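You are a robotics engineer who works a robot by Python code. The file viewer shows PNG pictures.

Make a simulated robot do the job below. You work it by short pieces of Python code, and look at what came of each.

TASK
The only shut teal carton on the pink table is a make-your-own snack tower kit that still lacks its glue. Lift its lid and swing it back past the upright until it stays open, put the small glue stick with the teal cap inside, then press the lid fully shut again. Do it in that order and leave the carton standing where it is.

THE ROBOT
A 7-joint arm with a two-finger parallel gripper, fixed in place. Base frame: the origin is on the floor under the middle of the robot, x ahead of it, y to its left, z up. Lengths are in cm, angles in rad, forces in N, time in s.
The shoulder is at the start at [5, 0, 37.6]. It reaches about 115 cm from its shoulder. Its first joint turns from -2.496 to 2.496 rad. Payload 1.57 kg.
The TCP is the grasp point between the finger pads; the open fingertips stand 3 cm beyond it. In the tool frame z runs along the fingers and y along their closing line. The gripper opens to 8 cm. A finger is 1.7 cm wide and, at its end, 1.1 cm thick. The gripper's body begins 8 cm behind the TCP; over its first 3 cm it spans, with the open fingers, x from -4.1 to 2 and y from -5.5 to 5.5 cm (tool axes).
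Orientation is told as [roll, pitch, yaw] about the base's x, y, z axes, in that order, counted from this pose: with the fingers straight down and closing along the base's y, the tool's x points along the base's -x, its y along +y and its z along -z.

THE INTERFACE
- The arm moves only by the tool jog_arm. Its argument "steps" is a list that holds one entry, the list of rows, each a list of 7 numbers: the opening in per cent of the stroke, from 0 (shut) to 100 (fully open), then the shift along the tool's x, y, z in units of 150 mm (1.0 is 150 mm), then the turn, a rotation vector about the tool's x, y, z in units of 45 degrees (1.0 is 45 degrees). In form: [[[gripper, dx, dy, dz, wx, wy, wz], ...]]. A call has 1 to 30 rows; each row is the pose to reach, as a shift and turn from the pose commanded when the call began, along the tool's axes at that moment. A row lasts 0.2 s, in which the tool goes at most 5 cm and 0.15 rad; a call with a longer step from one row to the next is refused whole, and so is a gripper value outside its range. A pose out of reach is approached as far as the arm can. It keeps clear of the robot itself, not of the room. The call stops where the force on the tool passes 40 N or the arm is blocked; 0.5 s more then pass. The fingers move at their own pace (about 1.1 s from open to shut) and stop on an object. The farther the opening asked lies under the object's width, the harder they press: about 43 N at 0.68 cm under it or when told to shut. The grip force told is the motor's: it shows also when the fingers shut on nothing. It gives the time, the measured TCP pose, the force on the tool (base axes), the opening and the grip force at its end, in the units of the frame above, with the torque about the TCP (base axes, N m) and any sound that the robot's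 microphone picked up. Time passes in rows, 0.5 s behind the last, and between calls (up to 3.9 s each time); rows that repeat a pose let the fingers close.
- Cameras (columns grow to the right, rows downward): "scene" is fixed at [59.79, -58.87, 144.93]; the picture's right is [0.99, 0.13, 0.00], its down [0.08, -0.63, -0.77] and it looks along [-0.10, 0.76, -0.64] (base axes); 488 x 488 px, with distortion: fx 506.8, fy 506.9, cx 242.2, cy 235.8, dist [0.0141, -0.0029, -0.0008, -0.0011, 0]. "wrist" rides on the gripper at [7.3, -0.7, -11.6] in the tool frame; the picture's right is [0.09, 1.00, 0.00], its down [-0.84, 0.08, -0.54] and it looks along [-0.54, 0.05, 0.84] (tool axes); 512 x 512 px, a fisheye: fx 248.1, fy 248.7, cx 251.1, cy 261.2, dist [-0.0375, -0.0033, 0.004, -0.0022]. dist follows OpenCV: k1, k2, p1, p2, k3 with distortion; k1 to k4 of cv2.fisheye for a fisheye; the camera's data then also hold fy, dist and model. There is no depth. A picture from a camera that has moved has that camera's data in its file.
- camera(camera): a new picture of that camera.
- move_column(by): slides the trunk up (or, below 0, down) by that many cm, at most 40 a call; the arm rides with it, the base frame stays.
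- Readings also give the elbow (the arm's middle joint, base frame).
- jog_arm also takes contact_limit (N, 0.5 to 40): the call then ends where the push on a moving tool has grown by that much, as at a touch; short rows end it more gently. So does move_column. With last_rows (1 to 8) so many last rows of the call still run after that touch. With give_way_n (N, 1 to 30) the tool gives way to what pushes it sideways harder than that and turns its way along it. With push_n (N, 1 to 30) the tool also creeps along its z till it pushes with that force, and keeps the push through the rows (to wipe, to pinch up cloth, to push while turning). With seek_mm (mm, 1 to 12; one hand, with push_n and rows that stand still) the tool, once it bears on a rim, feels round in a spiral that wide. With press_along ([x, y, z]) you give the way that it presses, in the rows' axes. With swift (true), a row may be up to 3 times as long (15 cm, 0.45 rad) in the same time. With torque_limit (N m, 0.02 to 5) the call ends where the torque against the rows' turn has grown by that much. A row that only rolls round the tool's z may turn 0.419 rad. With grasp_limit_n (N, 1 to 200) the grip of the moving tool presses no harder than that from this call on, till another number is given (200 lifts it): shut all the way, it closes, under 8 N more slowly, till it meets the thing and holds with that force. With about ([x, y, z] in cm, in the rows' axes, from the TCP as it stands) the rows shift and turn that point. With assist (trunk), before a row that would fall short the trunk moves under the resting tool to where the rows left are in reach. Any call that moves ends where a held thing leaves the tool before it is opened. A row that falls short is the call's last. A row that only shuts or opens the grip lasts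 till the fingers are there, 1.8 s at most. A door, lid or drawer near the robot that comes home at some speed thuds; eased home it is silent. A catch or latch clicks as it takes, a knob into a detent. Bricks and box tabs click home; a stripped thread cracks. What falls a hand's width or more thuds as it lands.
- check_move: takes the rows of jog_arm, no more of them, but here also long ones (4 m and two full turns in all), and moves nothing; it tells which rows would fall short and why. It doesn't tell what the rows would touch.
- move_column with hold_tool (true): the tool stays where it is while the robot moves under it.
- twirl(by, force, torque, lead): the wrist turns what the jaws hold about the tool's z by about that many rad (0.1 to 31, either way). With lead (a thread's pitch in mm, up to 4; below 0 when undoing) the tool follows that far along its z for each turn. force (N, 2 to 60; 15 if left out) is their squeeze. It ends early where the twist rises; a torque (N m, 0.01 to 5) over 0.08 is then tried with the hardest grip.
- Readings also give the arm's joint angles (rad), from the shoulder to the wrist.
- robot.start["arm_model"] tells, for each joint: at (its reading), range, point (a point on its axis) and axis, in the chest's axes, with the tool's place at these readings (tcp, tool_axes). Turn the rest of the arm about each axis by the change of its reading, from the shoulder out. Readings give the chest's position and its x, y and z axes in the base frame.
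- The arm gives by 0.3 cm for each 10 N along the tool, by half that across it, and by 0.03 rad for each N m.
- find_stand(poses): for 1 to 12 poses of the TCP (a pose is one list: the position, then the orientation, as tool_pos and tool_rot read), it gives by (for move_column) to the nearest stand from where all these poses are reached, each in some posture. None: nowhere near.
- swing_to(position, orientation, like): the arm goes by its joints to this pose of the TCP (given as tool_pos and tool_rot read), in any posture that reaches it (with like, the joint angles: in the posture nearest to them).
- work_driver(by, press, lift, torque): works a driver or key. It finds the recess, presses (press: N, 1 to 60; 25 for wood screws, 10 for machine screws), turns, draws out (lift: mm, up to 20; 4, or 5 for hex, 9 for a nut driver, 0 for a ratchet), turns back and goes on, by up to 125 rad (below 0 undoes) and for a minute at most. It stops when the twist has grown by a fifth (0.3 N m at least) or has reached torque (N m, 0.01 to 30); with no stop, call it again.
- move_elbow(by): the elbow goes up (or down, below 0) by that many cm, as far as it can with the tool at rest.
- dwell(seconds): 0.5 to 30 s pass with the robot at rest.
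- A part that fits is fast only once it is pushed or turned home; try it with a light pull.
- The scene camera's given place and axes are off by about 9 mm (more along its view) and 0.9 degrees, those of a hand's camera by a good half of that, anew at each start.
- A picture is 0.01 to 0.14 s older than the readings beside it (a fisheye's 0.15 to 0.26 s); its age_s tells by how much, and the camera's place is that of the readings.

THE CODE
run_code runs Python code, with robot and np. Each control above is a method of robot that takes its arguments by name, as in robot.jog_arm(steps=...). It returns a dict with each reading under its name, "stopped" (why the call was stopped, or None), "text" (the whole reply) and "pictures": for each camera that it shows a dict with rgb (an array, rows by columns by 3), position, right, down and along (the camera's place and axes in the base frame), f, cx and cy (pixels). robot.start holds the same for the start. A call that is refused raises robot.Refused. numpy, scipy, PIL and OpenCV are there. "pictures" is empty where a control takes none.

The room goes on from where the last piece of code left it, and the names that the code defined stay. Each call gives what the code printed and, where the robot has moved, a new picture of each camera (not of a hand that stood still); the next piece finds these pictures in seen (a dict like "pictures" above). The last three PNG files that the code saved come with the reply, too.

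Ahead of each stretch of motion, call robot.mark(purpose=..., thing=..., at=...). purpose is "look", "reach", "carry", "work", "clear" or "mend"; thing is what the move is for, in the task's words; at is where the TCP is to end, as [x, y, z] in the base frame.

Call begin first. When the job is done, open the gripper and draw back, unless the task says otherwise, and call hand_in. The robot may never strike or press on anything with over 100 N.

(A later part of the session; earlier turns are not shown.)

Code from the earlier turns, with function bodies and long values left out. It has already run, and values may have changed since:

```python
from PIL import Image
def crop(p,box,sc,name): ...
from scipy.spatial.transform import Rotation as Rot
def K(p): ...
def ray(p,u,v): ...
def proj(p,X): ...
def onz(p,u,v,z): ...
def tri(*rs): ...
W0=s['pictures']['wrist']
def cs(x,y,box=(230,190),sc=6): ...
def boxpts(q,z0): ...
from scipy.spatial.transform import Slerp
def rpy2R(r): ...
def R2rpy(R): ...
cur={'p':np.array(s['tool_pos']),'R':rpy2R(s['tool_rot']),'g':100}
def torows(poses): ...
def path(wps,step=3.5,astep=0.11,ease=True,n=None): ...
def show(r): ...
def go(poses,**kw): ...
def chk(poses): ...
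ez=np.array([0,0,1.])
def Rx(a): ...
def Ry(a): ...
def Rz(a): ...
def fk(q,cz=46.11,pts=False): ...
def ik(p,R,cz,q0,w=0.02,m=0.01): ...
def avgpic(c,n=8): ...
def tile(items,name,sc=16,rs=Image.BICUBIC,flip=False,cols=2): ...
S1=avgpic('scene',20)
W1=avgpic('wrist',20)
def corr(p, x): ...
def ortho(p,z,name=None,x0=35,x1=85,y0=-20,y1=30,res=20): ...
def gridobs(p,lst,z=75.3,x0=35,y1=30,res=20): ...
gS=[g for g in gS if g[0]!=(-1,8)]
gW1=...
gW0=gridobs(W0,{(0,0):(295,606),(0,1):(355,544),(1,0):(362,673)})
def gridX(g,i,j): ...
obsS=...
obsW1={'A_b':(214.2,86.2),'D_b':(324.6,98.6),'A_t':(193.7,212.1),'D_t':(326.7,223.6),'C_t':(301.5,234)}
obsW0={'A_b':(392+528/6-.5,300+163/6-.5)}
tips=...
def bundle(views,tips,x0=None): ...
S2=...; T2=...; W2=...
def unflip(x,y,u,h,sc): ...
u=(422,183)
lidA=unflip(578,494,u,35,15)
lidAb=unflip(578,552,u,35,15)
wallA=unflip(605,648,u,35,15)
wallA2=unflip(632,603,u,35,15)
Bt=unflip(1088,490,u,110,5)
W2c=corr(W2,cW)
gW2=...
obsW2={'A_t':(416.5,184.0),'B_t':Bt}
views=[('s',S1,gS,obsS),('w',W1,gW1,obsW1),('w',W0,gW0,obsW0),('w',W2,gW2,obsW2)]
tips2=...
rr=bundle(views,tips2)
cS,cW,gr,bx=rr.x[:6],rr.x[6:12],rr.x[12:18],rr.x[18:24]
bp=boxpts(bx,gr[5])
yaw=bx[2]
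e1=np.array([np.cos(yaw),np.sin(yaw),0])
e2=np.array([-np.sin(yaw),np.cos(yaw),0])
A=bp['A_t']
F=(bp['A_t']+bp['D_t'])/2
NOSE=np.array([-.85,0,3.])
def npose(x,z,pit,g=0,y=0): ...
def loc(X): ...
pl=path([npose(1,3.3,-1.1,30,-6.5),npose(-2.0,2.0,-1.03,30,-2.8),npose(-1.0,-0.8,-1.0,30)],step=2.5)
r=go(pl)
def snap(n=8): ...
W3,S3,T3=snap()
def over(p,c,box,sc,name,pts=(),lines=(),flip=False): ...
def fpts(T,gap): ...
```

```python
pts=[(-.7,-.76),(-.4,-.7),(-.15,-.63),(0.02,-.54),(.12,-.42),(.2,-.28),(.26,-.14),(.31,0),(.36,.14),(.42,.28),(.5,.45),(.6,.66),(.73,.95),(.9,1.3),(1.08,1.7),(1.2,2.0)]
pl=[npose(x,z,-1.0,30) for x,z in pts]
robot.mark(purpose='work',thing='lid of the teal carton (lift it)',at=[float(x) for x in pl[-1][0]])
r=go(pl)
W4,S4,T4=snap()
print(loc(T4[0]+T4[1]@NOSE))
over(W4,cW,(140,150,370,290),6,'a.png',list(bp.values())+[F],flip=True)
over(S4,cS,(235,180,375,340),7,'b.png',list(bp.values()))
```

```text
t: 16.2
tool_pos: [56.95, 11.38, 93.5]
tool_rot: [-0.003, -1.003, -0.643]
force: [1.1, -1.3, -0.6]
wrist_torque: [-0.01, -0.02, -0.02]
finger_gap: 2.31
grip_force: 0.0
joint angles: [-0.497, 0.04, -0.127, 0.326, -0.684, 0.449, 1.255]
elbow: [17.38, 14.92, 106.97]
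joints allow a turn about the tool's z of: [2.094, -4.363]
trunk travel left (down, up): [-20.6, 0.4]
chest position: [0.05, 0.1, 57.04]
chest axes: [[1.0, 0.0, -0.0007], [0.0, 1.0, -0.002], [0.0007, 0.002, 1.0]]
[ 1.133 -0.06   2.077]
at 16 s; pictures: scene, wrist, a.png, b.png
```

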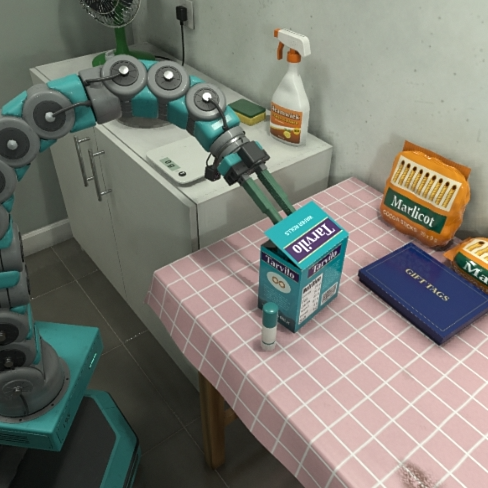

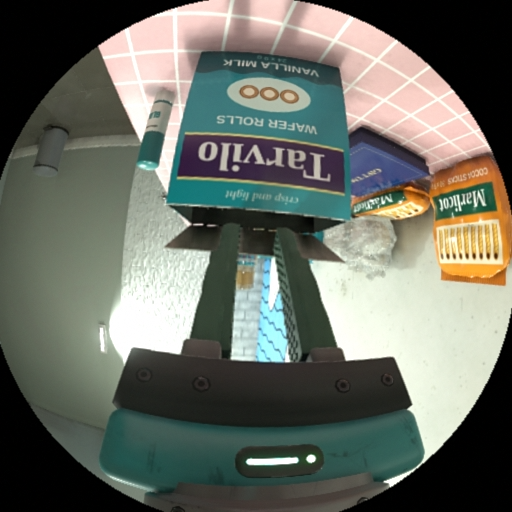

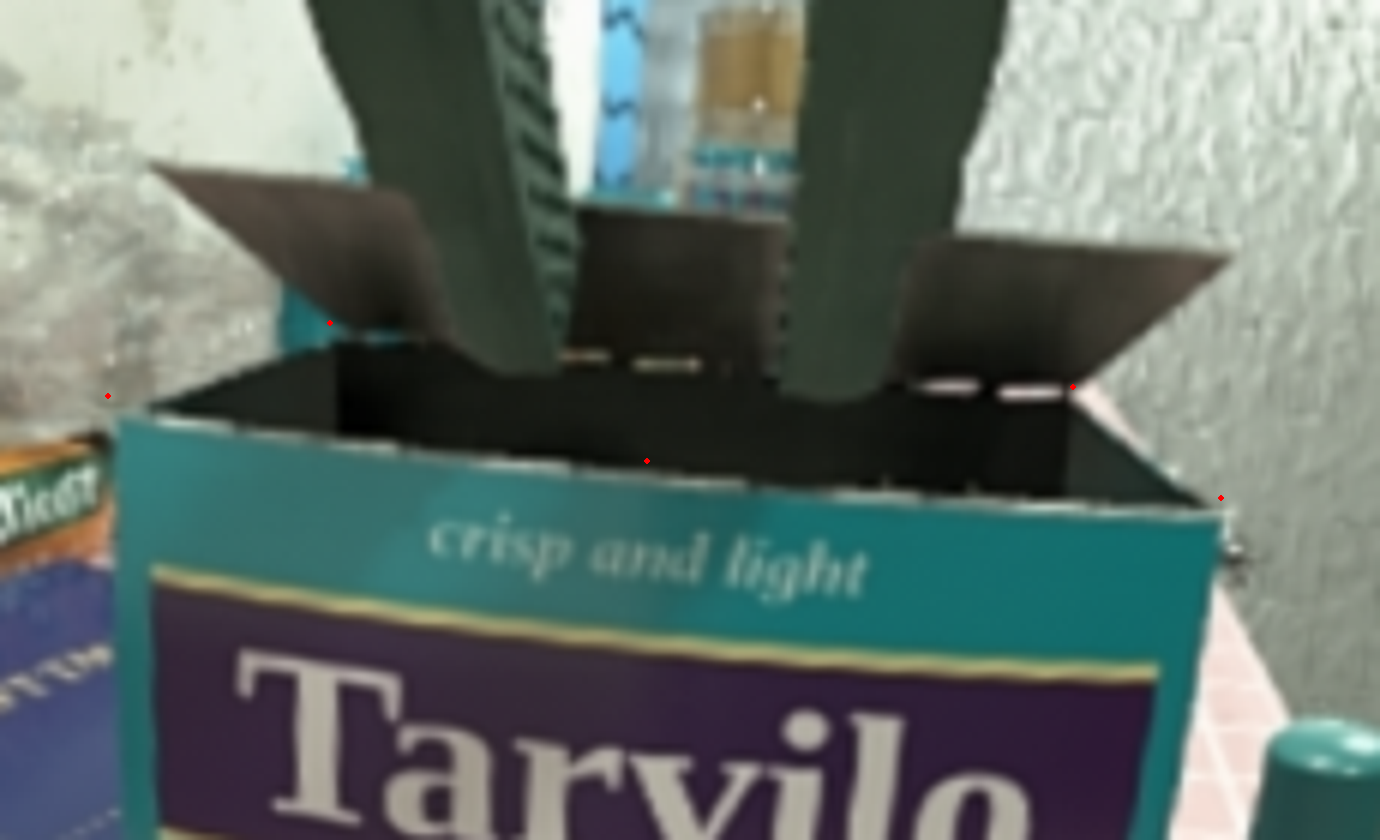

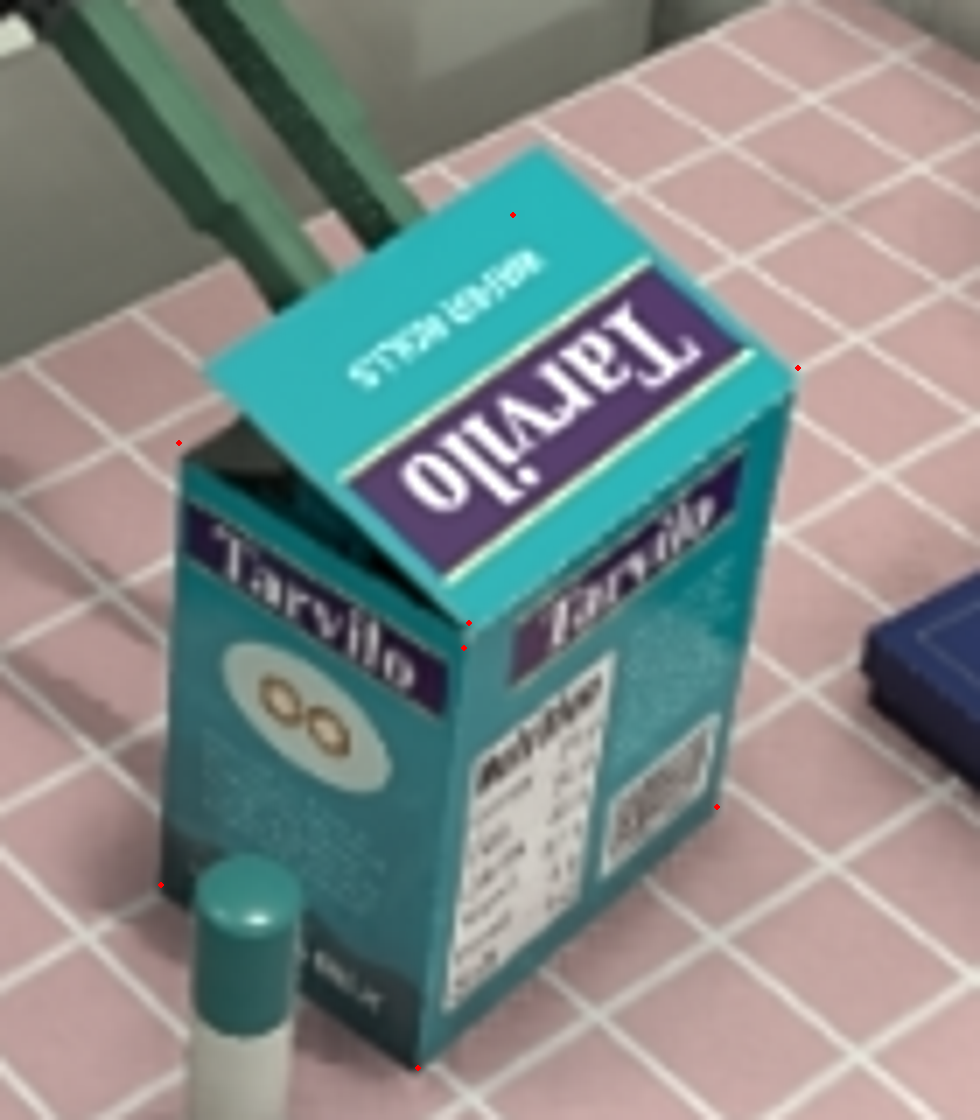

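```python
Wd=bx[3]-.05
def arc(th,rad,pit,g=30,y=0):
    t=np.radians(th);return npose(Wd-rad*np.cos(t),-.1+rad*np.sin(t),pit,g,y)
n=16;uu=np.arange(1,n+1)/n;uu=.5*uu+.5*(3*uu**2-2*uu**3)
pl=[arc(th,np.interp(th,[15,45,120],[7.9,7.2,7.2]),-1.0) for th in 15.4+uu*(113-15.4)]
c=chk(pl)
if 'would fall short' not in c['text']:
    robot.mark(purpose='work',thing='lid of the teal carton (swing it back past the upright)',at=[float(x) for x in pl[-1][0]])
    r=go(pl)
    W5,S5,T5=snap()
    def lidpts(th):
        t=np.radians(th);return [F+(Wd-Wd*np.cos(t))*e1+(-.1+Wd*np.sin(t))*ez+sg*bx[4]/2*e2 for sg in(-1,1)]
    over(W5,cW,(60,0,460,330),3,'a.png',list(bp.values())+lidpts(113),flip=True)
    over(S5,cS,(235,160,395,350),6,'b.png',list(bp.values())+lidpts(113)+lidpts(130)+lidpts(90))
```

```text
every row is in reach
t: 19.9
tool_pos: [65.37, 5.19, 98.0]
tool_rot: [-0.003, -1.003, -0.643]
force: [0.0, 0.2, 0.0]
wrist_torque: [0.02, -0.03, -0.01]
finger_gap: 2.31
grip_force: 0.1
joint angles: [-0.387, 0.099, -0.045, 0.232, -0.771, 0.459, 1.019]
elbow: [25.45, 11.24, 106.99]
joints allow a turn about the tool's z of: [2.094, -4.014]
trunk travel left (down, up): [-20.6, 0.4]
chest position: [0.08, 0.09, 57.04]
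chest axes: [[1.0, 0.0, -0.0013], [0.0, 1.0, -0.0018], [0.0013, 0.0018, 1.0]]
at 20 s; pictures: scene, wrist, a.png, b.png
```

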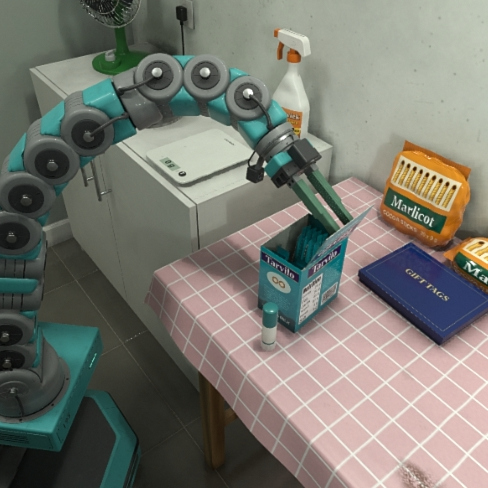

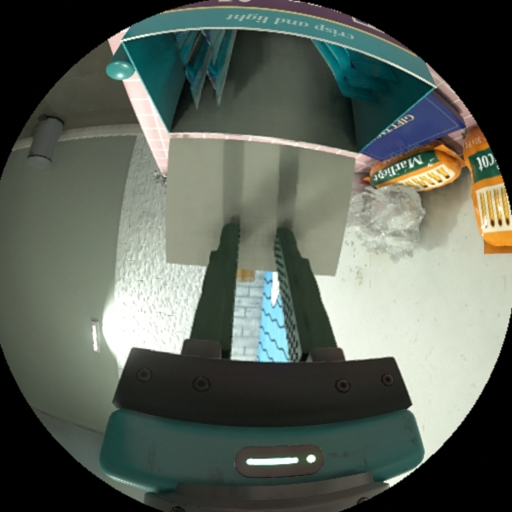

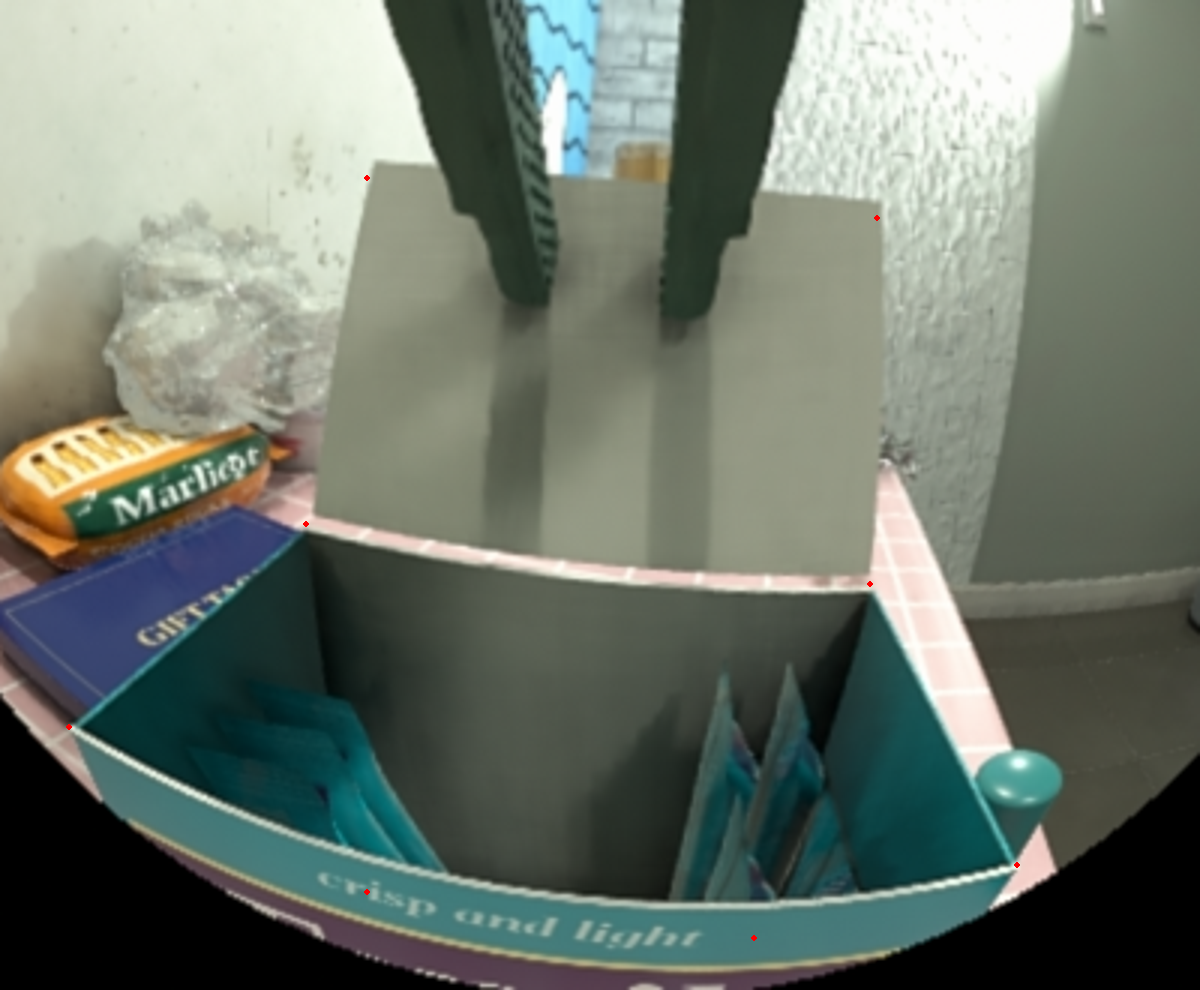

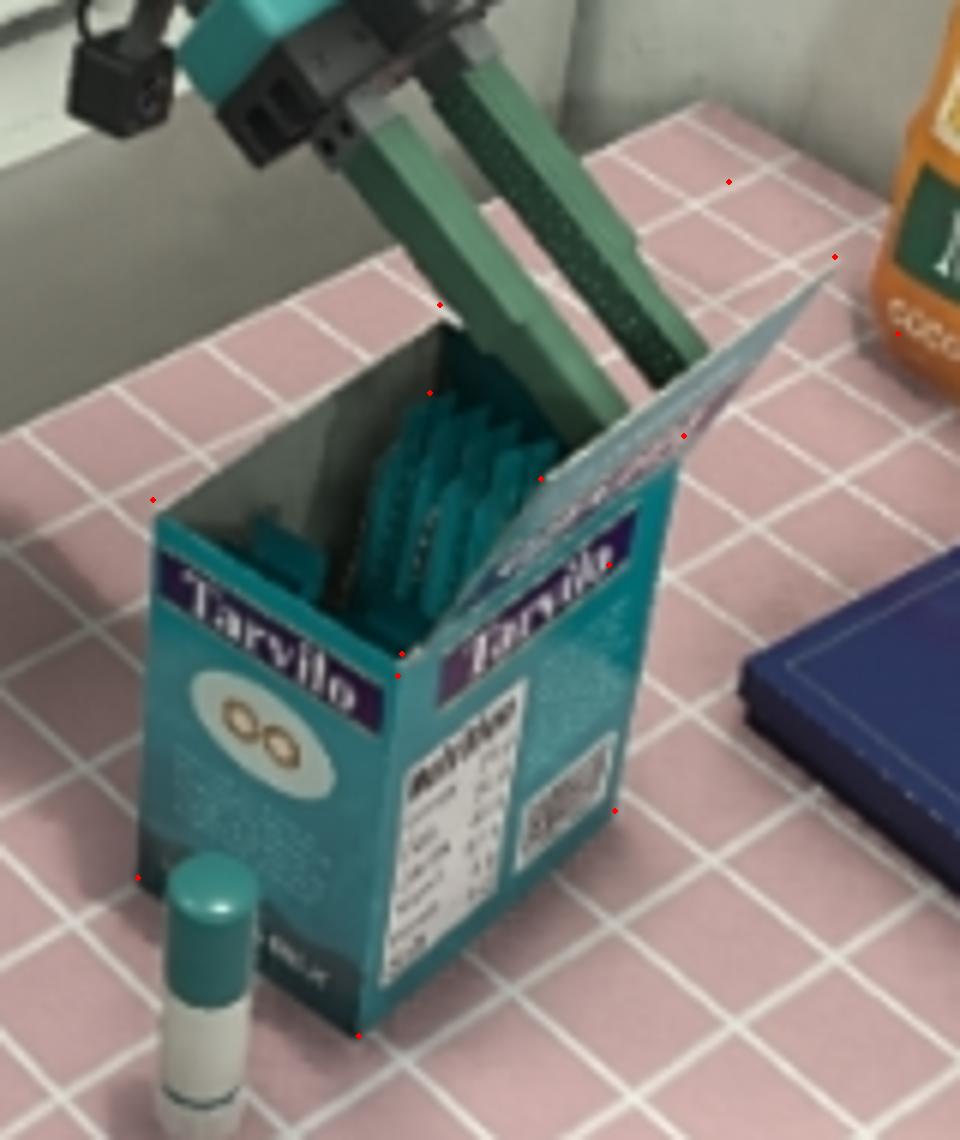

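```python
W5c=corr(W5,cW);S5c=corr(S5,cS)
def onx(p,uv,x):
    o,d=ray(p,*uv);t=(x-(o-F)@e1)/(d@e1);return loc(o+t*d)
uf=lambda x,y:(460-(x+.5)/3-.5,330-(y+.5)/3-.5)
for n,xy in dict(a1=(724,672),a2=(790,662),a1low=(672,895),d1=(350,700),d1o=(250,682),d1low=(445,870),d2=(330,732),d3=(315,770),rimB=(872,592),rimC=(305,530)).items():
    print(n,[onx(W5c,uf(*xy),x) for x in(8.7,8,7,6)])
for n,xy in dict(d_first=(418,400),d_first2=(452,392),a_first=(258,515),a_first2=(322,552)).items():
    print(n,[onx(S5c,cs(*xy,box=(235,160)),x) for x in(.3,1,2,3)])
Sg=dict(S5);Sg['rgb']=255*(avgpic('scene',20)['rgb']/255)**.55;crop(Sg,(255,205,340,280),12,'a.png')
Wg=dict(W5);Wg['rgb']=255*(avgpic('wrist',20)['rgb']/255)**.55;over(Wg,cW,(110,10,440,170),4,'b.png',flip=True)
# glue stick: top centre and axis
print(tri(ray(corr(W2,cW),230.5,77),ray(corr(S5,cS),*cs(213,885,box=(235,160))),ray(corr(W1,cW),150+104/5,70+535/5),ray(W5c,*uf(1019,777))))
def cyl(c,r_,z): return [np.array([c[0]+r_*np.cos(a),c[1]+r_*np.sin(a),z]) for a in np.linspace(0,2*np.pi,16,endpoint=False)]
G=tri(ray(corr(W2,cW),230.5,77),ray(corr(S5,cS),*cs(213,885,box=(235,160))),ray(corr(W1,cW),150+104/5,70+535/5),ray(W5c,*uf(1019,777)))[0]
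pp=cyl(G,1.2,G[2])+cyl(G,1.2,75.1)+cyl(G,1.2,81)
over(W2,cW,(190,0,290,110),5,'t1.png',pp);over(S5,cS,(245,295,295,355),9,'t2.png',pp);over(W3,cW,(125,105,190,215),5,'t3.png',pp)
o=Image.new('RGB',(1300,560));x=0
import os
for n in('t1','t2','t3'):
    im=Image.open(n+'.png');o.paste(im,(x,0));x+=im.width+4;os.remove(n+'.png')
o.save('c.png')
```

```text
a1 [array([ 8.7  , -3.412, -2.38 ]), array([ 8.   , -3.297, -1.871]), array([ 7.   , -3.132, -1.144]), array([ 6.   , -2.968, -0.418])]
a2 [array([ 8.7  , -4.877, -2.062]), array([ 8.   , -4.69 , -1.569]), array([ 7.   , -4.421, -0.865]), array([ 6.   , -4.153, -0.161])]
a1low [array([  8.7  ,  -3.319, -12.057]), array([  8.   ,  -3.208, -11.069]), array([ 7.   , -3.05 , -9.656]), array([ 6.   , -2.892, -8.244])]
d1 [array([ 8.7  ,  5.553, -5.092]), array([ 8.   ,  5.223, -4.448]), array([ 7.   ,  4.752, -3.53 ]), array([ 6.   ,  4.282, -2.611])]
d1o [array([ 8.7  ,  8.621, -5.614]), array([ 8.   ,  8.139, -4.945]), array([ 7.   ,  7.451, -3.989]), array([ 6.   ,  6.763, -3.034])]
d1low [array([  8.7  ,   3.413, -12.224]), array([  8.   ,   3.19 , -11.227]), array([ 7.   ,  2.871, -9.803]), array([ 6.   ,  2.552, -8.379])]
d2 [array([ 8.7  ,  6.306, -6.608]), array([ 8.   ,  5.939, -5.89 ]), array([ 7.   ,  5.415, -4.864]), array([ 6.   ,  4.891, -3.837])]
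d3 [array([ 8.7  ,  7.045, -8.569]), array([ 8.   ,  6.641, -7.753]), array([ 7.   ,  6.065, -6.588]), array([ 6.   ,  5.489, -5.423])]
rimB [array([ 8.7  , -6.422, -0.135]), array([ 8.   , -6.158,  0.262]), array([ 7.   , -5.78 ,  0.829]), array([ 6.   , -5.402,  1.397])]
rimC [array([ 8.7  ,  6.303, -0.079]), array([8.   , 5.937, 0.315]), array([7.   , 5.413, 0.879]), array([6.   , 4.889, 1.442])]
d_first [array([ 0.3  ,  5.396, -2.972]), array([ 1.  ,  4.39, -2.01]), array([ 2.   ,  2.954, -0.634]), array([3.   , 1.518, 0.741])]
d_first2 [array([ 0.3  ,  7.168, -3.66 ]), array([ 1.   ,  6.133, -2.686]), array([ 2.   ,  4.655, -1.294]), array([3.   , 3.176, 0.097])]
a_first [array([ 0.3  , -2.026, -3.057]), array([ 1.   , -2.907, -2.093]), array([ 2.   , -4.167, -0.716]), array([ 3.   , -5.426,  0.661])]
a_first2 [array([ 0.3  ,  1.226, -6.538]), array([ 1.   ,  0.29 , -5.516]), array([ 2.   , -1.047, -4.056]), array([ 3.   , -2.384, -2.596])]
(array([57.395, -3.369, 84.6  ]), [0.11698420728801104, 0.09744883173189134, 0.025717275607935894, 0.048820420175192454])
at 20 s; pictures: a.png, b.png, c.png
```

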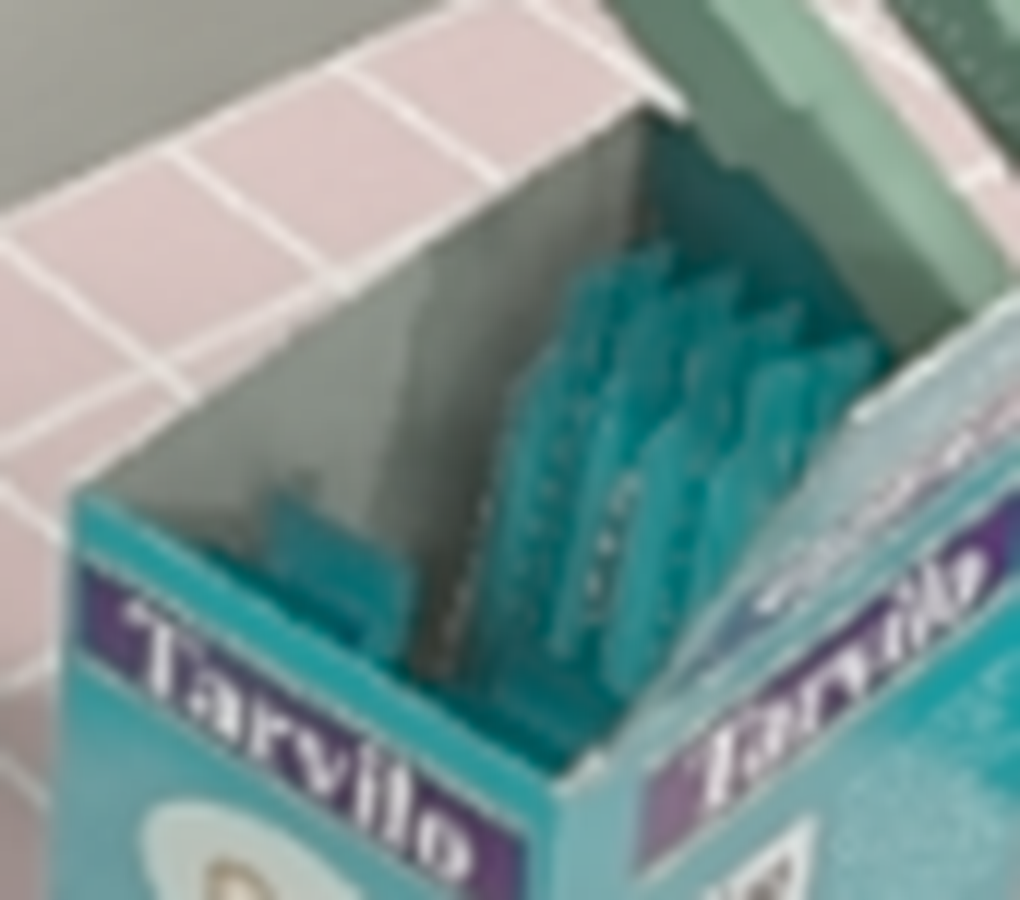

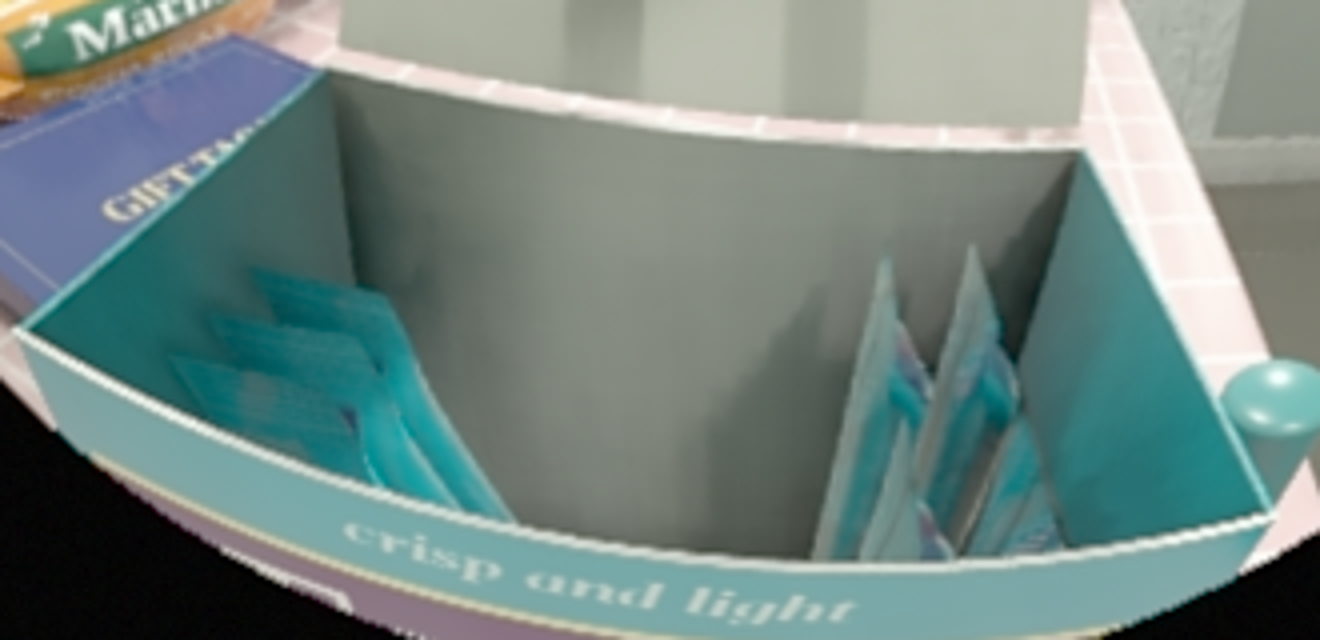

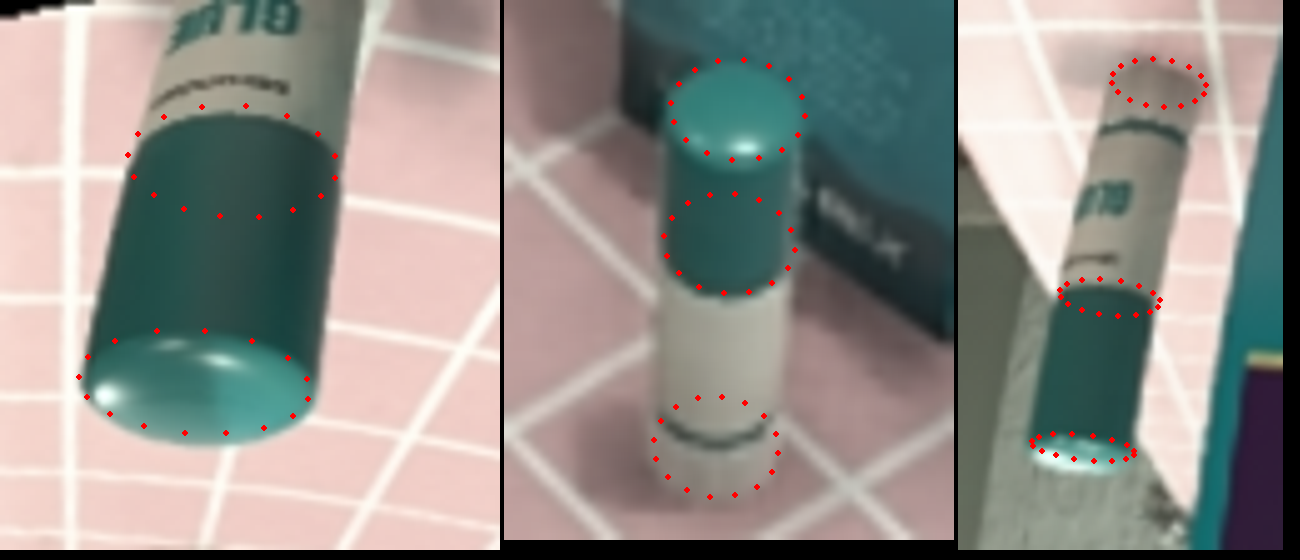

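```python
G=np.array([57.42,-3.35,84.85]);print(loc(G))
def W(x,y,z): return F+x*e1+y*e2+z*ez
def Rg(t,phi=0): return rpy2R([0,t,yaw-np.pi/2-phi])
def gpose(axis_xy,zlow,t,phi=0):
    R=Rg(t,phi);return np.array([axis_xy[0],axis_xy[1],zlow])-R@[-.4,0,3.],R
qs=np.array([0,.15,0,.15,0,.6,2.3])
for phi in(0,.2,.4):
  for t in(.25,.3,.35,.4,.45):
    out=[]
    for ax,dz in((G,0),(G,4),(W(4.2,.5,0),0),(W(4.2,.5,0),4)):
        p,R=gpose(ax,82.6+dz,t,phi);q,e,ea=ik(p,R,57.05,qs);out.append((round(q[5],3),round(q[6],2),round(e,2),round(ea,3)))
    print(phi,t,np.array(out).tolist())
rad=np.array([62-5,5,0.]);rad/=np.linalg.norm(rad);tang=np.cross(ez,rad)
for dz in(4,6,8,10,12,14,16.5):
    for ex in np.arange(0,.6,.025):
        p,R=gpose(W(4.2,.3,0),82.6+dz,.35);b=W(4.2,.3,0);b[2]=75.1+dz
        E=Rot.from_rotvec(-ex*tang).as_matrix();q,e,ea=ik(b+E@(p-b),E@R,57.05,qs,m=.02)
        if e<.02:print(dz,round(ex,3),q);break
```

```text
[  7.339 -11.567  -5.677]
0 0.25 [[0.638, 2.12, 0.0, 0.0], [0.671, 2.13, 0.41, 0.037], [0.655, 2.33, 0.0, 0.0], [0.671, 2.36, 0.64, 0.057]]
0 0.3 [[0.62, 2.11, 0.0, 0.0], [0.671, 2.12, 0.16, 0.014], [0.627, 2.32, 0.0, 0.0], [0.671, 2.35, 0.31, 0.028]]
0 0.35 [[0.602, 2.1, 0.0, 0.0], [0.665, 2.13, 0.0, 0.0], [0.6, 2.3, 0.0, 0.0], [0.67, 2.34, 0.0, 0.0]]
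0 0.4 [[0.585, 2.09, 0.0, 0.0], [0.645, 2.12, 0.0, 0.0], [0.575, 2.28, 0.0, 0.0], [0.64, 2.32, 0.0, 0.0]]
0 0.45 [[0.568, 2.07, 0.0, 0.0], [0.626, 2.1, 0.0, 0.0], [0.551, 2.26, 0.0, 0.0], [0.611, 2.3, 0.0, 0.0]]
0.2 0.25 [[0.612, 2.32, 0.0, 0.0], [0.671, 2.33, 0.08, 0.008], [0.631, 2.53, 0.0, 0.0], [0.671, 2.55, 0.38, 0.034]]
0.2 0.3 [[0.59, 2.31, 0.0, 0.0], [0.652, 2.33, 0.0, 0.0], [0.599, 2.51, 0.0, 0.0], [0.671, 2.55, 0.0, 0.0]]
0.2 0.35 [[0.567, 2.3, 0.0, 0.0], [0.627, 2.32, 0.0, 0.0], [0.568, 2.5, 0.0, 0.0], [0.634, 2.53, 0.0, 0.0]]
0.2 0.4 [[0.545, 2.28, 0.0, 0.0], [0.603, 2.31, 0.0, 0.0], [0.539, 2.48, 0.0, 0.0], [0.601, 2.51, 0.0, 0.0]]
0.2 0.45 [[0.524, 2.27, 0.0, 0.0], [0.579, 2.29, 0.0, 0.0], [0.511, 2.46, 0.0, 0.0], [0.569, 2.49, 0.0, 0.0]]
0.4 0.25 [[0.592, 2.52, 0.0, 0.0], [0.656, 2.54, 0.0, 0.0], [0.613, 2.73, 0.0, 0.0], [0.671, 2.75, 0.18, 0.016]]
0.4 0.3 [[0.565, 2.51, 0.0, 0.0], [0.626, 2.53, 0.0, 0.0], [0.579, 2.72, 0.0, 0.0], [0.647, 2.74, 0.0, 0.0]]
0.4 0.35 [[0.539, 2.49, 0.0, 0.0], [0.597, 2.52, 0.0, 0.0], [0.545, 2.7, 0.0, 0.0], [0.609, 2.73, 0.0, 0.0]]
0.4 0.4 [[0.513, 2.48, 0.0, 0.0], [0.569, 2.5, 0.0, 0.0], [0.514, 2.68, 0.0, 0.0], [0.573, 2.71, 0.0, 0.0]]
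0.4 0.45 [[0.488, 2.46, 0.0, 0.0], [0.542, 2.49, 0.0, 0.0], [0.483, 2.66, 0.0, 0.0], [0.539, 2.69, 0.0, 0.0]]
4 0.025 [-0.077  0.163  0.051  0.116  0.2    0.646  2.323]
6 0.05 [ 0.045  0.165 -0.001  0.098  0.324  0.661  2.334]
8 0.1 [-0.077  0.154  0.051  0.096  0.207  0.656  2.328]
10 0.15 [-0.08   0.144  0.052  0.097  0.205  0.649  2.323]
12 0.2 [-0.082  0.134  0.052  0.097  0.203  0.642  2.319]
14 0.225 [0.043 0.142 0.008 0.072 0.334 0.661 2.334]
16.5 0.3 [-0.085  0.123  0.053  0.082  0.207  0.641  2.316]
at 20 s; pictures: none, as the robot has not moved
```

```python
pl=[arc(th,7.2,-1.0) for th in(116,120,123,125)]
robot.mark(purpose='work',thing='lid of the teal carton (swing it back past the upright)',at=[float(x) for x in pl[-1][0]])
r=go(pl)
tg,phig=.4,.1
pg,Rgr=gpose(G,82.6,tg,phig)
ppre=pg-4.0*Rgr[:,2]
sl=Slerp([0,1],Rot.from_matrix([cur['R'],Rgr]))
print(loc(cur['p']),loc(ppre))
pl=path([(W(6.5,-3.0,7.5),sl(.13).as_matrix(),35)],step=2.5)
c=chk(pl)
if 'would fall short' not in c['text']:
    robot.mark(purpose='clear',thing='lid of the teal carton',at=[float(x) for x in pl[-1][0]])
    r=go(pl)
    W6,S6,T6=snap()
    over(S6,cS,(235,160,395,350),6,'b.png',list(bp.values())+lidpts(113)+lidpts(125)+lidpts(90))
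```

```text
t: 21.7
tool_pos: [66.29, 4.32, 97.23]
tool_rot: [-0.003, -1.003, -0.641]
force: [-0.9, -0.7, -0.3]
wrist_torque: [0.0, -0.02, 0.03]
finger_gap: 2.31
grip_force: 0.1
joint angles: [-0.372, 0.103, -0.04, 0.237, -0.777, 0.449, 1.021]
elbow: [26.28, 10.92, 106.89]
joints allow a turn about the tool's z of: [2.094, -4.014]
trunk travel left (down, up): [-20.6, 0.4]
chest position: [0.08, 0.09, 57.04]
chest axes: [[1.0, 0.0, -0.0013], [0.0, 1.0, -0.0017], [0.0013, 0.0017, 1.0]]
[9.966 0.    6.704] [  7.104 -13.912  -1.323]
every row is in reach
t: 22.8
tool_pos: [61.81, 4.02, 98.06]
tool_rot: [0.205, -0.845, -0.984]
force: [-0.3, -0.4, -0.3]
wrist_torque: [-0.01, 0.01, -0.02]
finger_gap: 2.82
grip_force: 0.2
joint angles: [-0.4, 0.098, -0.031, 0.202, -0.703, 0.529, 1.143]
elbow: [24.78, 10.24, 108.27]
joints allow a turn about the tool's z of: [1.92, -4.189]
trunk travel left (down, up): [-20.6, 0.4]
chest position: [0.08, 0.09, 57.04]
chest axes: [[1.0, 0.0, -0.0012], [0.0, 1.0, -0.0017], [0.0012, 0.0017, 1.0]]
at 23 s; pictures: scene, wrist, b.png
```

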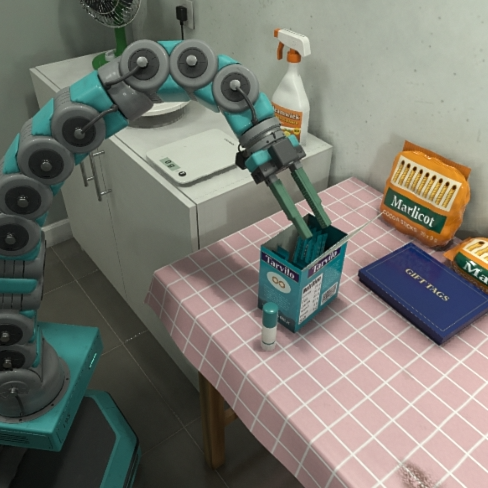

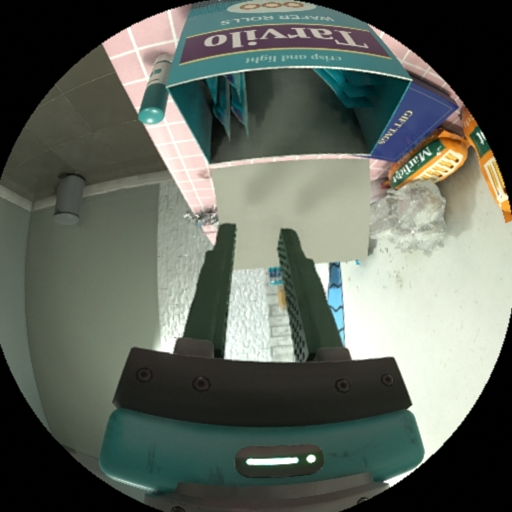

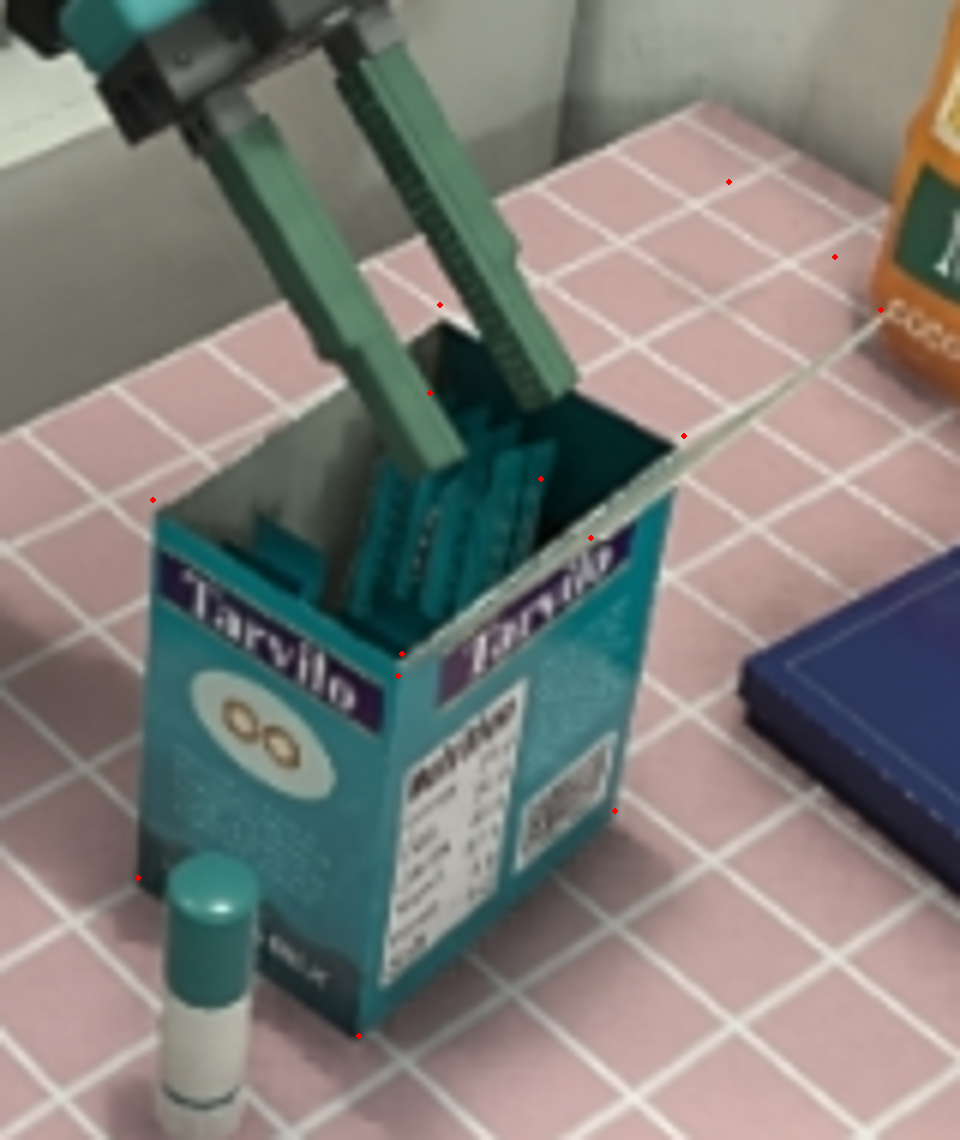

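```python
from scipy.spatial import cKDTree
def boxs(x,y,z,d=.35):
    ax=[np.linspace(a,b,max(2,int((b-a)/d)+1)) for a,b in(x,y,z)]
    P=np.stack(np.meshgrid(*ax,indexing='ij'),-1);m=np.ones(P.shape[:3],bool);m[1:-1,1:-1,1:-1]=False;return P[m]
def hand(g):
    h=g*.04
    return {'fing':np.vstack([boxs((-.85,.85),(h,h+1.1),(-.4,3)),boxs((-.85,.85),(-h-1.1,-h),(-.4,3)),boxs((-1,1),(h,h+1.55),(-8,-.4)),boxs((-1,1),(-h-1.55,-h),(-8,-.4))]),
            'body':np.vstack([boxs((-4.1,2),(-5.5,5.5),(-11,-8),.6),boxs((-4.5,4.5),(-5.5,5.5),(-22,-11),.8)]),'cam':boxs((4.5,10),(-2.8,1.5),(-15.5,-10),.6)}
def cartonpts(th):
    w,l,h=bx[3:6];P=boxs((0,w),(-l/2,l/2),(-h,-.15),.2);P=P[~((P[:,2]>-.16)&(P[:,0]>.01)&(P[:,0]<w-.01)&(abs(P[:,1])<l/2-.01))]
    d={'box':P}
    if th is not None:
        t=np.radians(th);a,b=np.meshgrid(np.linspace(0,9.0,45),np.linspace(-l/2,l/2,60));a=a.ravel()
        d['lid']=np.stack([Wd-a*np.cos(t),b.ravel(),a*np.sin(t)],1)
    return {k:cKDTree(F+v@np.stack([e1,e2,ez])) for k,v in d.items()}
stickpts=np.array([p for z in np.arange(75.1,84.9,.25) for p in cyl(G,1.2,z)])
def clear(pl,th,extra={},held=None):
    ob=cartonpts(th);ob.update({k:cKDTree(v) for k,v in extra.items()})
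    for p,R,g in pl:
        hd=hand(g)
        if held is not None:hd['stick']=held
        print(loc(p).round(1),round(g),{f'{a}-{b}':round(float(t.query(p+v@R.T)[0].min()),1) for a,v in hd.items() for b,t in ob.items()})
sl=Slerp([0,1],Rot.from_matrix([cur['R'],Rgr]))
pl=path([(W(6.3,-10.5,6.2),sl(.42).as_matrix(),48),(W(6.8,-14.3,2.2),sl(.8).as_matrix(),55),(ppre,Rgr,55)],step=3,astep=.12)
clear(pl,125,{'stick':stickpts})
c=chk(pl)
```

```text
[ 6.4 -3.8  7.5] 36 {'fing-box': 4.6, 'fing-lid': 2.9, 'fing-stick': 10.9, 'body-box': 11.0, 'body-lid': 13.3, 'body-stick': 18.5, 'cam-box': 10.2, 'cam-lid': 16.5, 'cam-stick': 20.3}
[ 6.4 -4.7  7.4] 37 {'fing-box': 4.4, 'fing-lid': 2.9, 'fing-stick': 10.4, 'body-box': 11.3, 'body-lid': 13.1, 'body-stick': 18.5, 'cam-box': 10.6, 'cam-lid': 16.5, 'cam-stick': 20.5}
[ 6.3 -5.7  7.3] 39 {'fing-box': 4.4, 'fing-lid': 2.8, 'fing-stick': 9.9, 'body-box': 11.5, 'body-lid': 12.8, 'body-stick': 18.6, 'cam-box': 11.0, 'cam-lid': 16.5, 'cam-stick': 20.6}
[ 6.3 -6.8  7.2] 41 {'fing-box': 4.4, 'fing-lid': 2.6, 'fing-stick': 9.5, 'body-box': 11.8, 'body-lid': 12.4, 'body-stick': 18.6, 'cam-box': 11.4, 'cam-lid': 16.4, 'cam-stick': 20.8}
[ 6.3 -7.8  7. ] 42 {'fing-box': 4.6, 'fing-lid': 2.4, 'fing-stick': 9.1, 'body-box': 12.0, 'body-lid': 12.0, 'body-stick': 18.7, 'cam-box': 11.9, 'cam-lid': 16.2, 'cam-stick': 20.8}
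[ 6.2 -8.8  6.7] 44 {'fing-box': 4.6, 'fing-lid': 2.4, 'fing-stick': 8.7, 'body-box': 12.3, 'body-lid': 11.4, 'body-stick': 18.7, 'cam-box': 12.3, 'cam-lid': 15.9, 'cam-stick': 20.9}
[ 6.3 -9.8  6.4] 46 {'fing-box': 4.5, 'fing-lid': 2.5, 'fing-stick': 8.3, 'body-box': 12.6, 'body-lid': 10.9, 'body-stick': 18.7, 'cam-box': 12.7, 'cam-lid': 15.5, 'cam-stick': 20.9}
[  6.3 -10.7   6.1] 48 {'fing-box': 4.6, 'fing-lid': 2.7, 'fing-stick': 8.0, 'body-box': 12.9, 'body-lid': 10.5, 'body-stick': 18.7, 'cam-box': 13.0, 'cam-lid': 15.0, 'cam-stick': 20.8}
[  6.4 -11.6   5.7] 49 {'fing-box': 4.7, 'fing-lid': 3.2, 'fing-stick': 7.6, 'body-box': 13.1, 'body-lid': 10.0, 'body-stick': 18.5, 'cam-box': 13.3, 'cam-lid': 14.3, 'cam-stick': 20.6}
[  6.5 -12.5   5.1] 51 {'fing-box': 5.0, 'fing-lid': 3.9, 'fing-stick': 7.2, 'body-box': 13.2, 'body-lid': 9.4, 'body-stick': 18.2, 'cam-box': 13.4, 'cam-lid': 13.6, 'cam-stick': 20.3}
[  6.6 -13.3   4.4] 52 {'fing-box': 5.3, 'fing-lid': 4.6, 'fing-stick': 6.7, 'body-box': 13.3, 'body-lid': 8.9, 'body-stick': 17.7, 'cam-box': 13.4, 'cam-lid': 12.8, 'cam-stick': 19.9}
[  6.7 -13.9   3.6] 53 {'fing-box': 5.7, 'fing-lid': 5.3, 'fing-stick': 6.1, 'body-box': 13.2, 'body-lid': 8.7, 'body-stick': 17.1, 'cam-box': 13.4, 'cam-lid': 12.2, 'cam-stick': 19.4}
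[  6.8 -14.2   2.8] 54 {'fing-box': 6.0, 'fing-lid': 5.8, 'fing-stick': 5.5, 'body-box': 13.0, 'body-lid': 8.6, 'body-stick': 16.5, 'cam-box': 13.4, 'cam-lid': 11.4, 'cam-stick': 18.8}
[  6.8 -14.3   2. ] 55 {'fing-box': 6.1, 'fing-lid': 6.1, 'fing-stick': 4.9, 'body-box': 12.7, 'body-lid': 8.6, 'body-stick': 15.8, 'cam-box': 13.3, 'cam-lid': 10.6, 'cam-stick': 18.2}
[  6.8 -14.3   1.1] 55 {'fing-box': 6.1, 'fing-lid': 6.2, 'fing-stick': 4.1, 'body-box': 12.2, 'body-lid': 8.7, 'body-stick': 14.9, 'cam-box': 13.0, 'cam-lid': 9.7, 'cam-stick': 17.5}
[  6.9 -14.2   0.2] 55 {'fing-box': 6.0, 'fing-lid': 6.4, 'fing-stick': 3.4, 'body-box': 11.7, 'body-lid': 8.9, 'body-stick': 14.1, 'cam-box': 12.6, 'cam-lid': 8.7, 'cam-stick': 16.8}
[  7.  -14.1  -0.6] 55 {'fing-box': 5.6, 'fing-lid': 6.6, 'fing-stick': 2.7, 'body-box': 11.3, 'body-lid': 8.9, 'body-stick': 13.2, 'cam-box': 12.2, 'cam-lid': 7.8, 'cam-stick': 16.0}
[  7.1 -13.9  -1.3] 55 {'fing-box': 5.3, 'fing-lid': 6.8, 'fing-stick': 2.1, 'body-box': 10.8, 'body-lid': 8.9, 'body-stick': 12.5, 'cam-box': 11.8, 'cam-lid': 7.0, 'cam-stick': 15.3}
would fall short: row 9, 10, 11, 12, 13 (row 9: joint 6 at its end (1 is at the shoulder); short by 0.5 cm and 0.052 rad; another posture of the arm reaches the last pose; with assist the robot looks for a place from which the rows are in reach)
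at 23 s; pictures: scene, wrist
```

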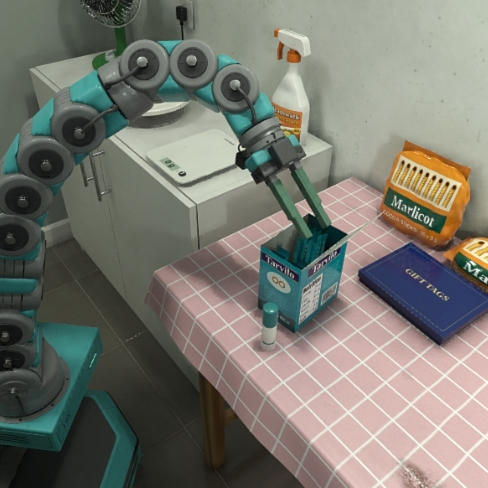

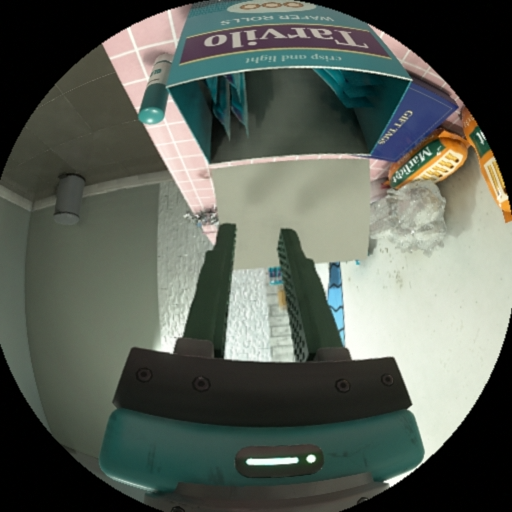

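```python
def lean(ex): return Rot.from_rotvec(-ex*tang).as_matrix()
pl=path([(W(6.0,-10.5,5.6),lean(.09)@sl(.42).as_matrix(),48),(W(6.7,-14.2,1.6),lean(.06)@sl(.8).as_matrix(),55),(ppre,Rgr,55)],step=3,astep=.125)
clear(pl[3:12:2],125,{'stick':stickpts})
c=chk(pl)
if 'would fall short' not in c['text']:
    robot.mark(purpose='reach',thing='small glue stick with the teal cap',at=[float(x) for x in pg])
    r=go(pl)
    W7,S7,T7=snap()
    pp=cyl(G,1.2,84.6)+cyl(G,1.2,75.1)
    over(W7,cW,(130,60,390,300),4,'a.png',pp+fpts(T7,r['finger_gap'])+list(bp.values()))
    over(S7,cS,(205,220,345,360),7,'b.png',pp+fpts(T7,r['finger_gap']))
```

```text
[ 6.1 -6.8  6.9] 41 {'fing-box': 4.1, 'fing-lid': 2.7, 'fing-stick': 9.2, 'body-box': 11.4, 'body-lid': 12.6, 'body-stick': 18.3, 'cam-box': 11.3, 'cam-lid': 16.5, 'cam-stick': 20.5}
[ 5.9 -8.9  6.3] 44 {'fing-box': 4.3, 'fing-lid': 2.4, 'fing-stick': 8.2, 'body-box': 11.7, 'body-lid': 11.7, 'body-stick': 18.1, 'cam-box': 11.9, 'cam-lid': 16.1, 'cam-stick': 20.4}
[  6.  -10.7   5.5] 48 {'fing-box': 4.3, 'fing-lid': 2.6, 'fing-stick': 7.2, 'body-box': 12.0, 'body-lid': 10.8, 'body-stick': 17.9, 'cam-box': 12.3, 'cam-lid': 15.2, 'cam-stick': 20.1}
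[  6.3 -12.4   4.3] 51 {'fing-box': 4.6, 'fing-lid': 3.7, 'fing-stick': 6.3, 'body-box': 12.4, 'body-lid': 9.7, 'body-stick': 17.3, 'cam-box': 12.6, 'cam-lid': 13.8, 'cam-stick': 19.5}
[  6.6 -13.8   2.9] 53 {'fing-box': 5.4, 'fing-lid': 5.2, 'fing-stick': 5.3, 'body-box': 12.5, 'body-lid': 8.9, 'body-stick': 16.3, 'cam-box': 12.7, 'cam-lid': 12.4, 'cam-stick': 18.7}
every row is in reach
t: 26.9
tool_pos: [55.75, -5.1, 89.42]
tool_rot: [-0.007, 0.402, -2.312]
force: [0.3, -0.6, 0.3]
wrist_torque: [0.03, 0.01, 0.07]
finger_gap: 4.32
grip_force: 0.0
joint angles: [-0.494, 0.063, 0.332, 0.134, -0.454, 0.648, 2.285]
elbow: [26.22, -10.81, 105.86]
joints allow a turn about the tool's z of: [0.698, -5.236]
trunk travel left (down, up): [-20.6, 0.4]
chest position: [0.04, 0.07, 57.1]
chest axes: [[1.0, -0.0001, -0.0012], [0.0001, 1.0, -0.0003], [0.0012, 0.0003, 1.0]]
at 27 s; pictures: scene, wrist, a.png, b.png
```

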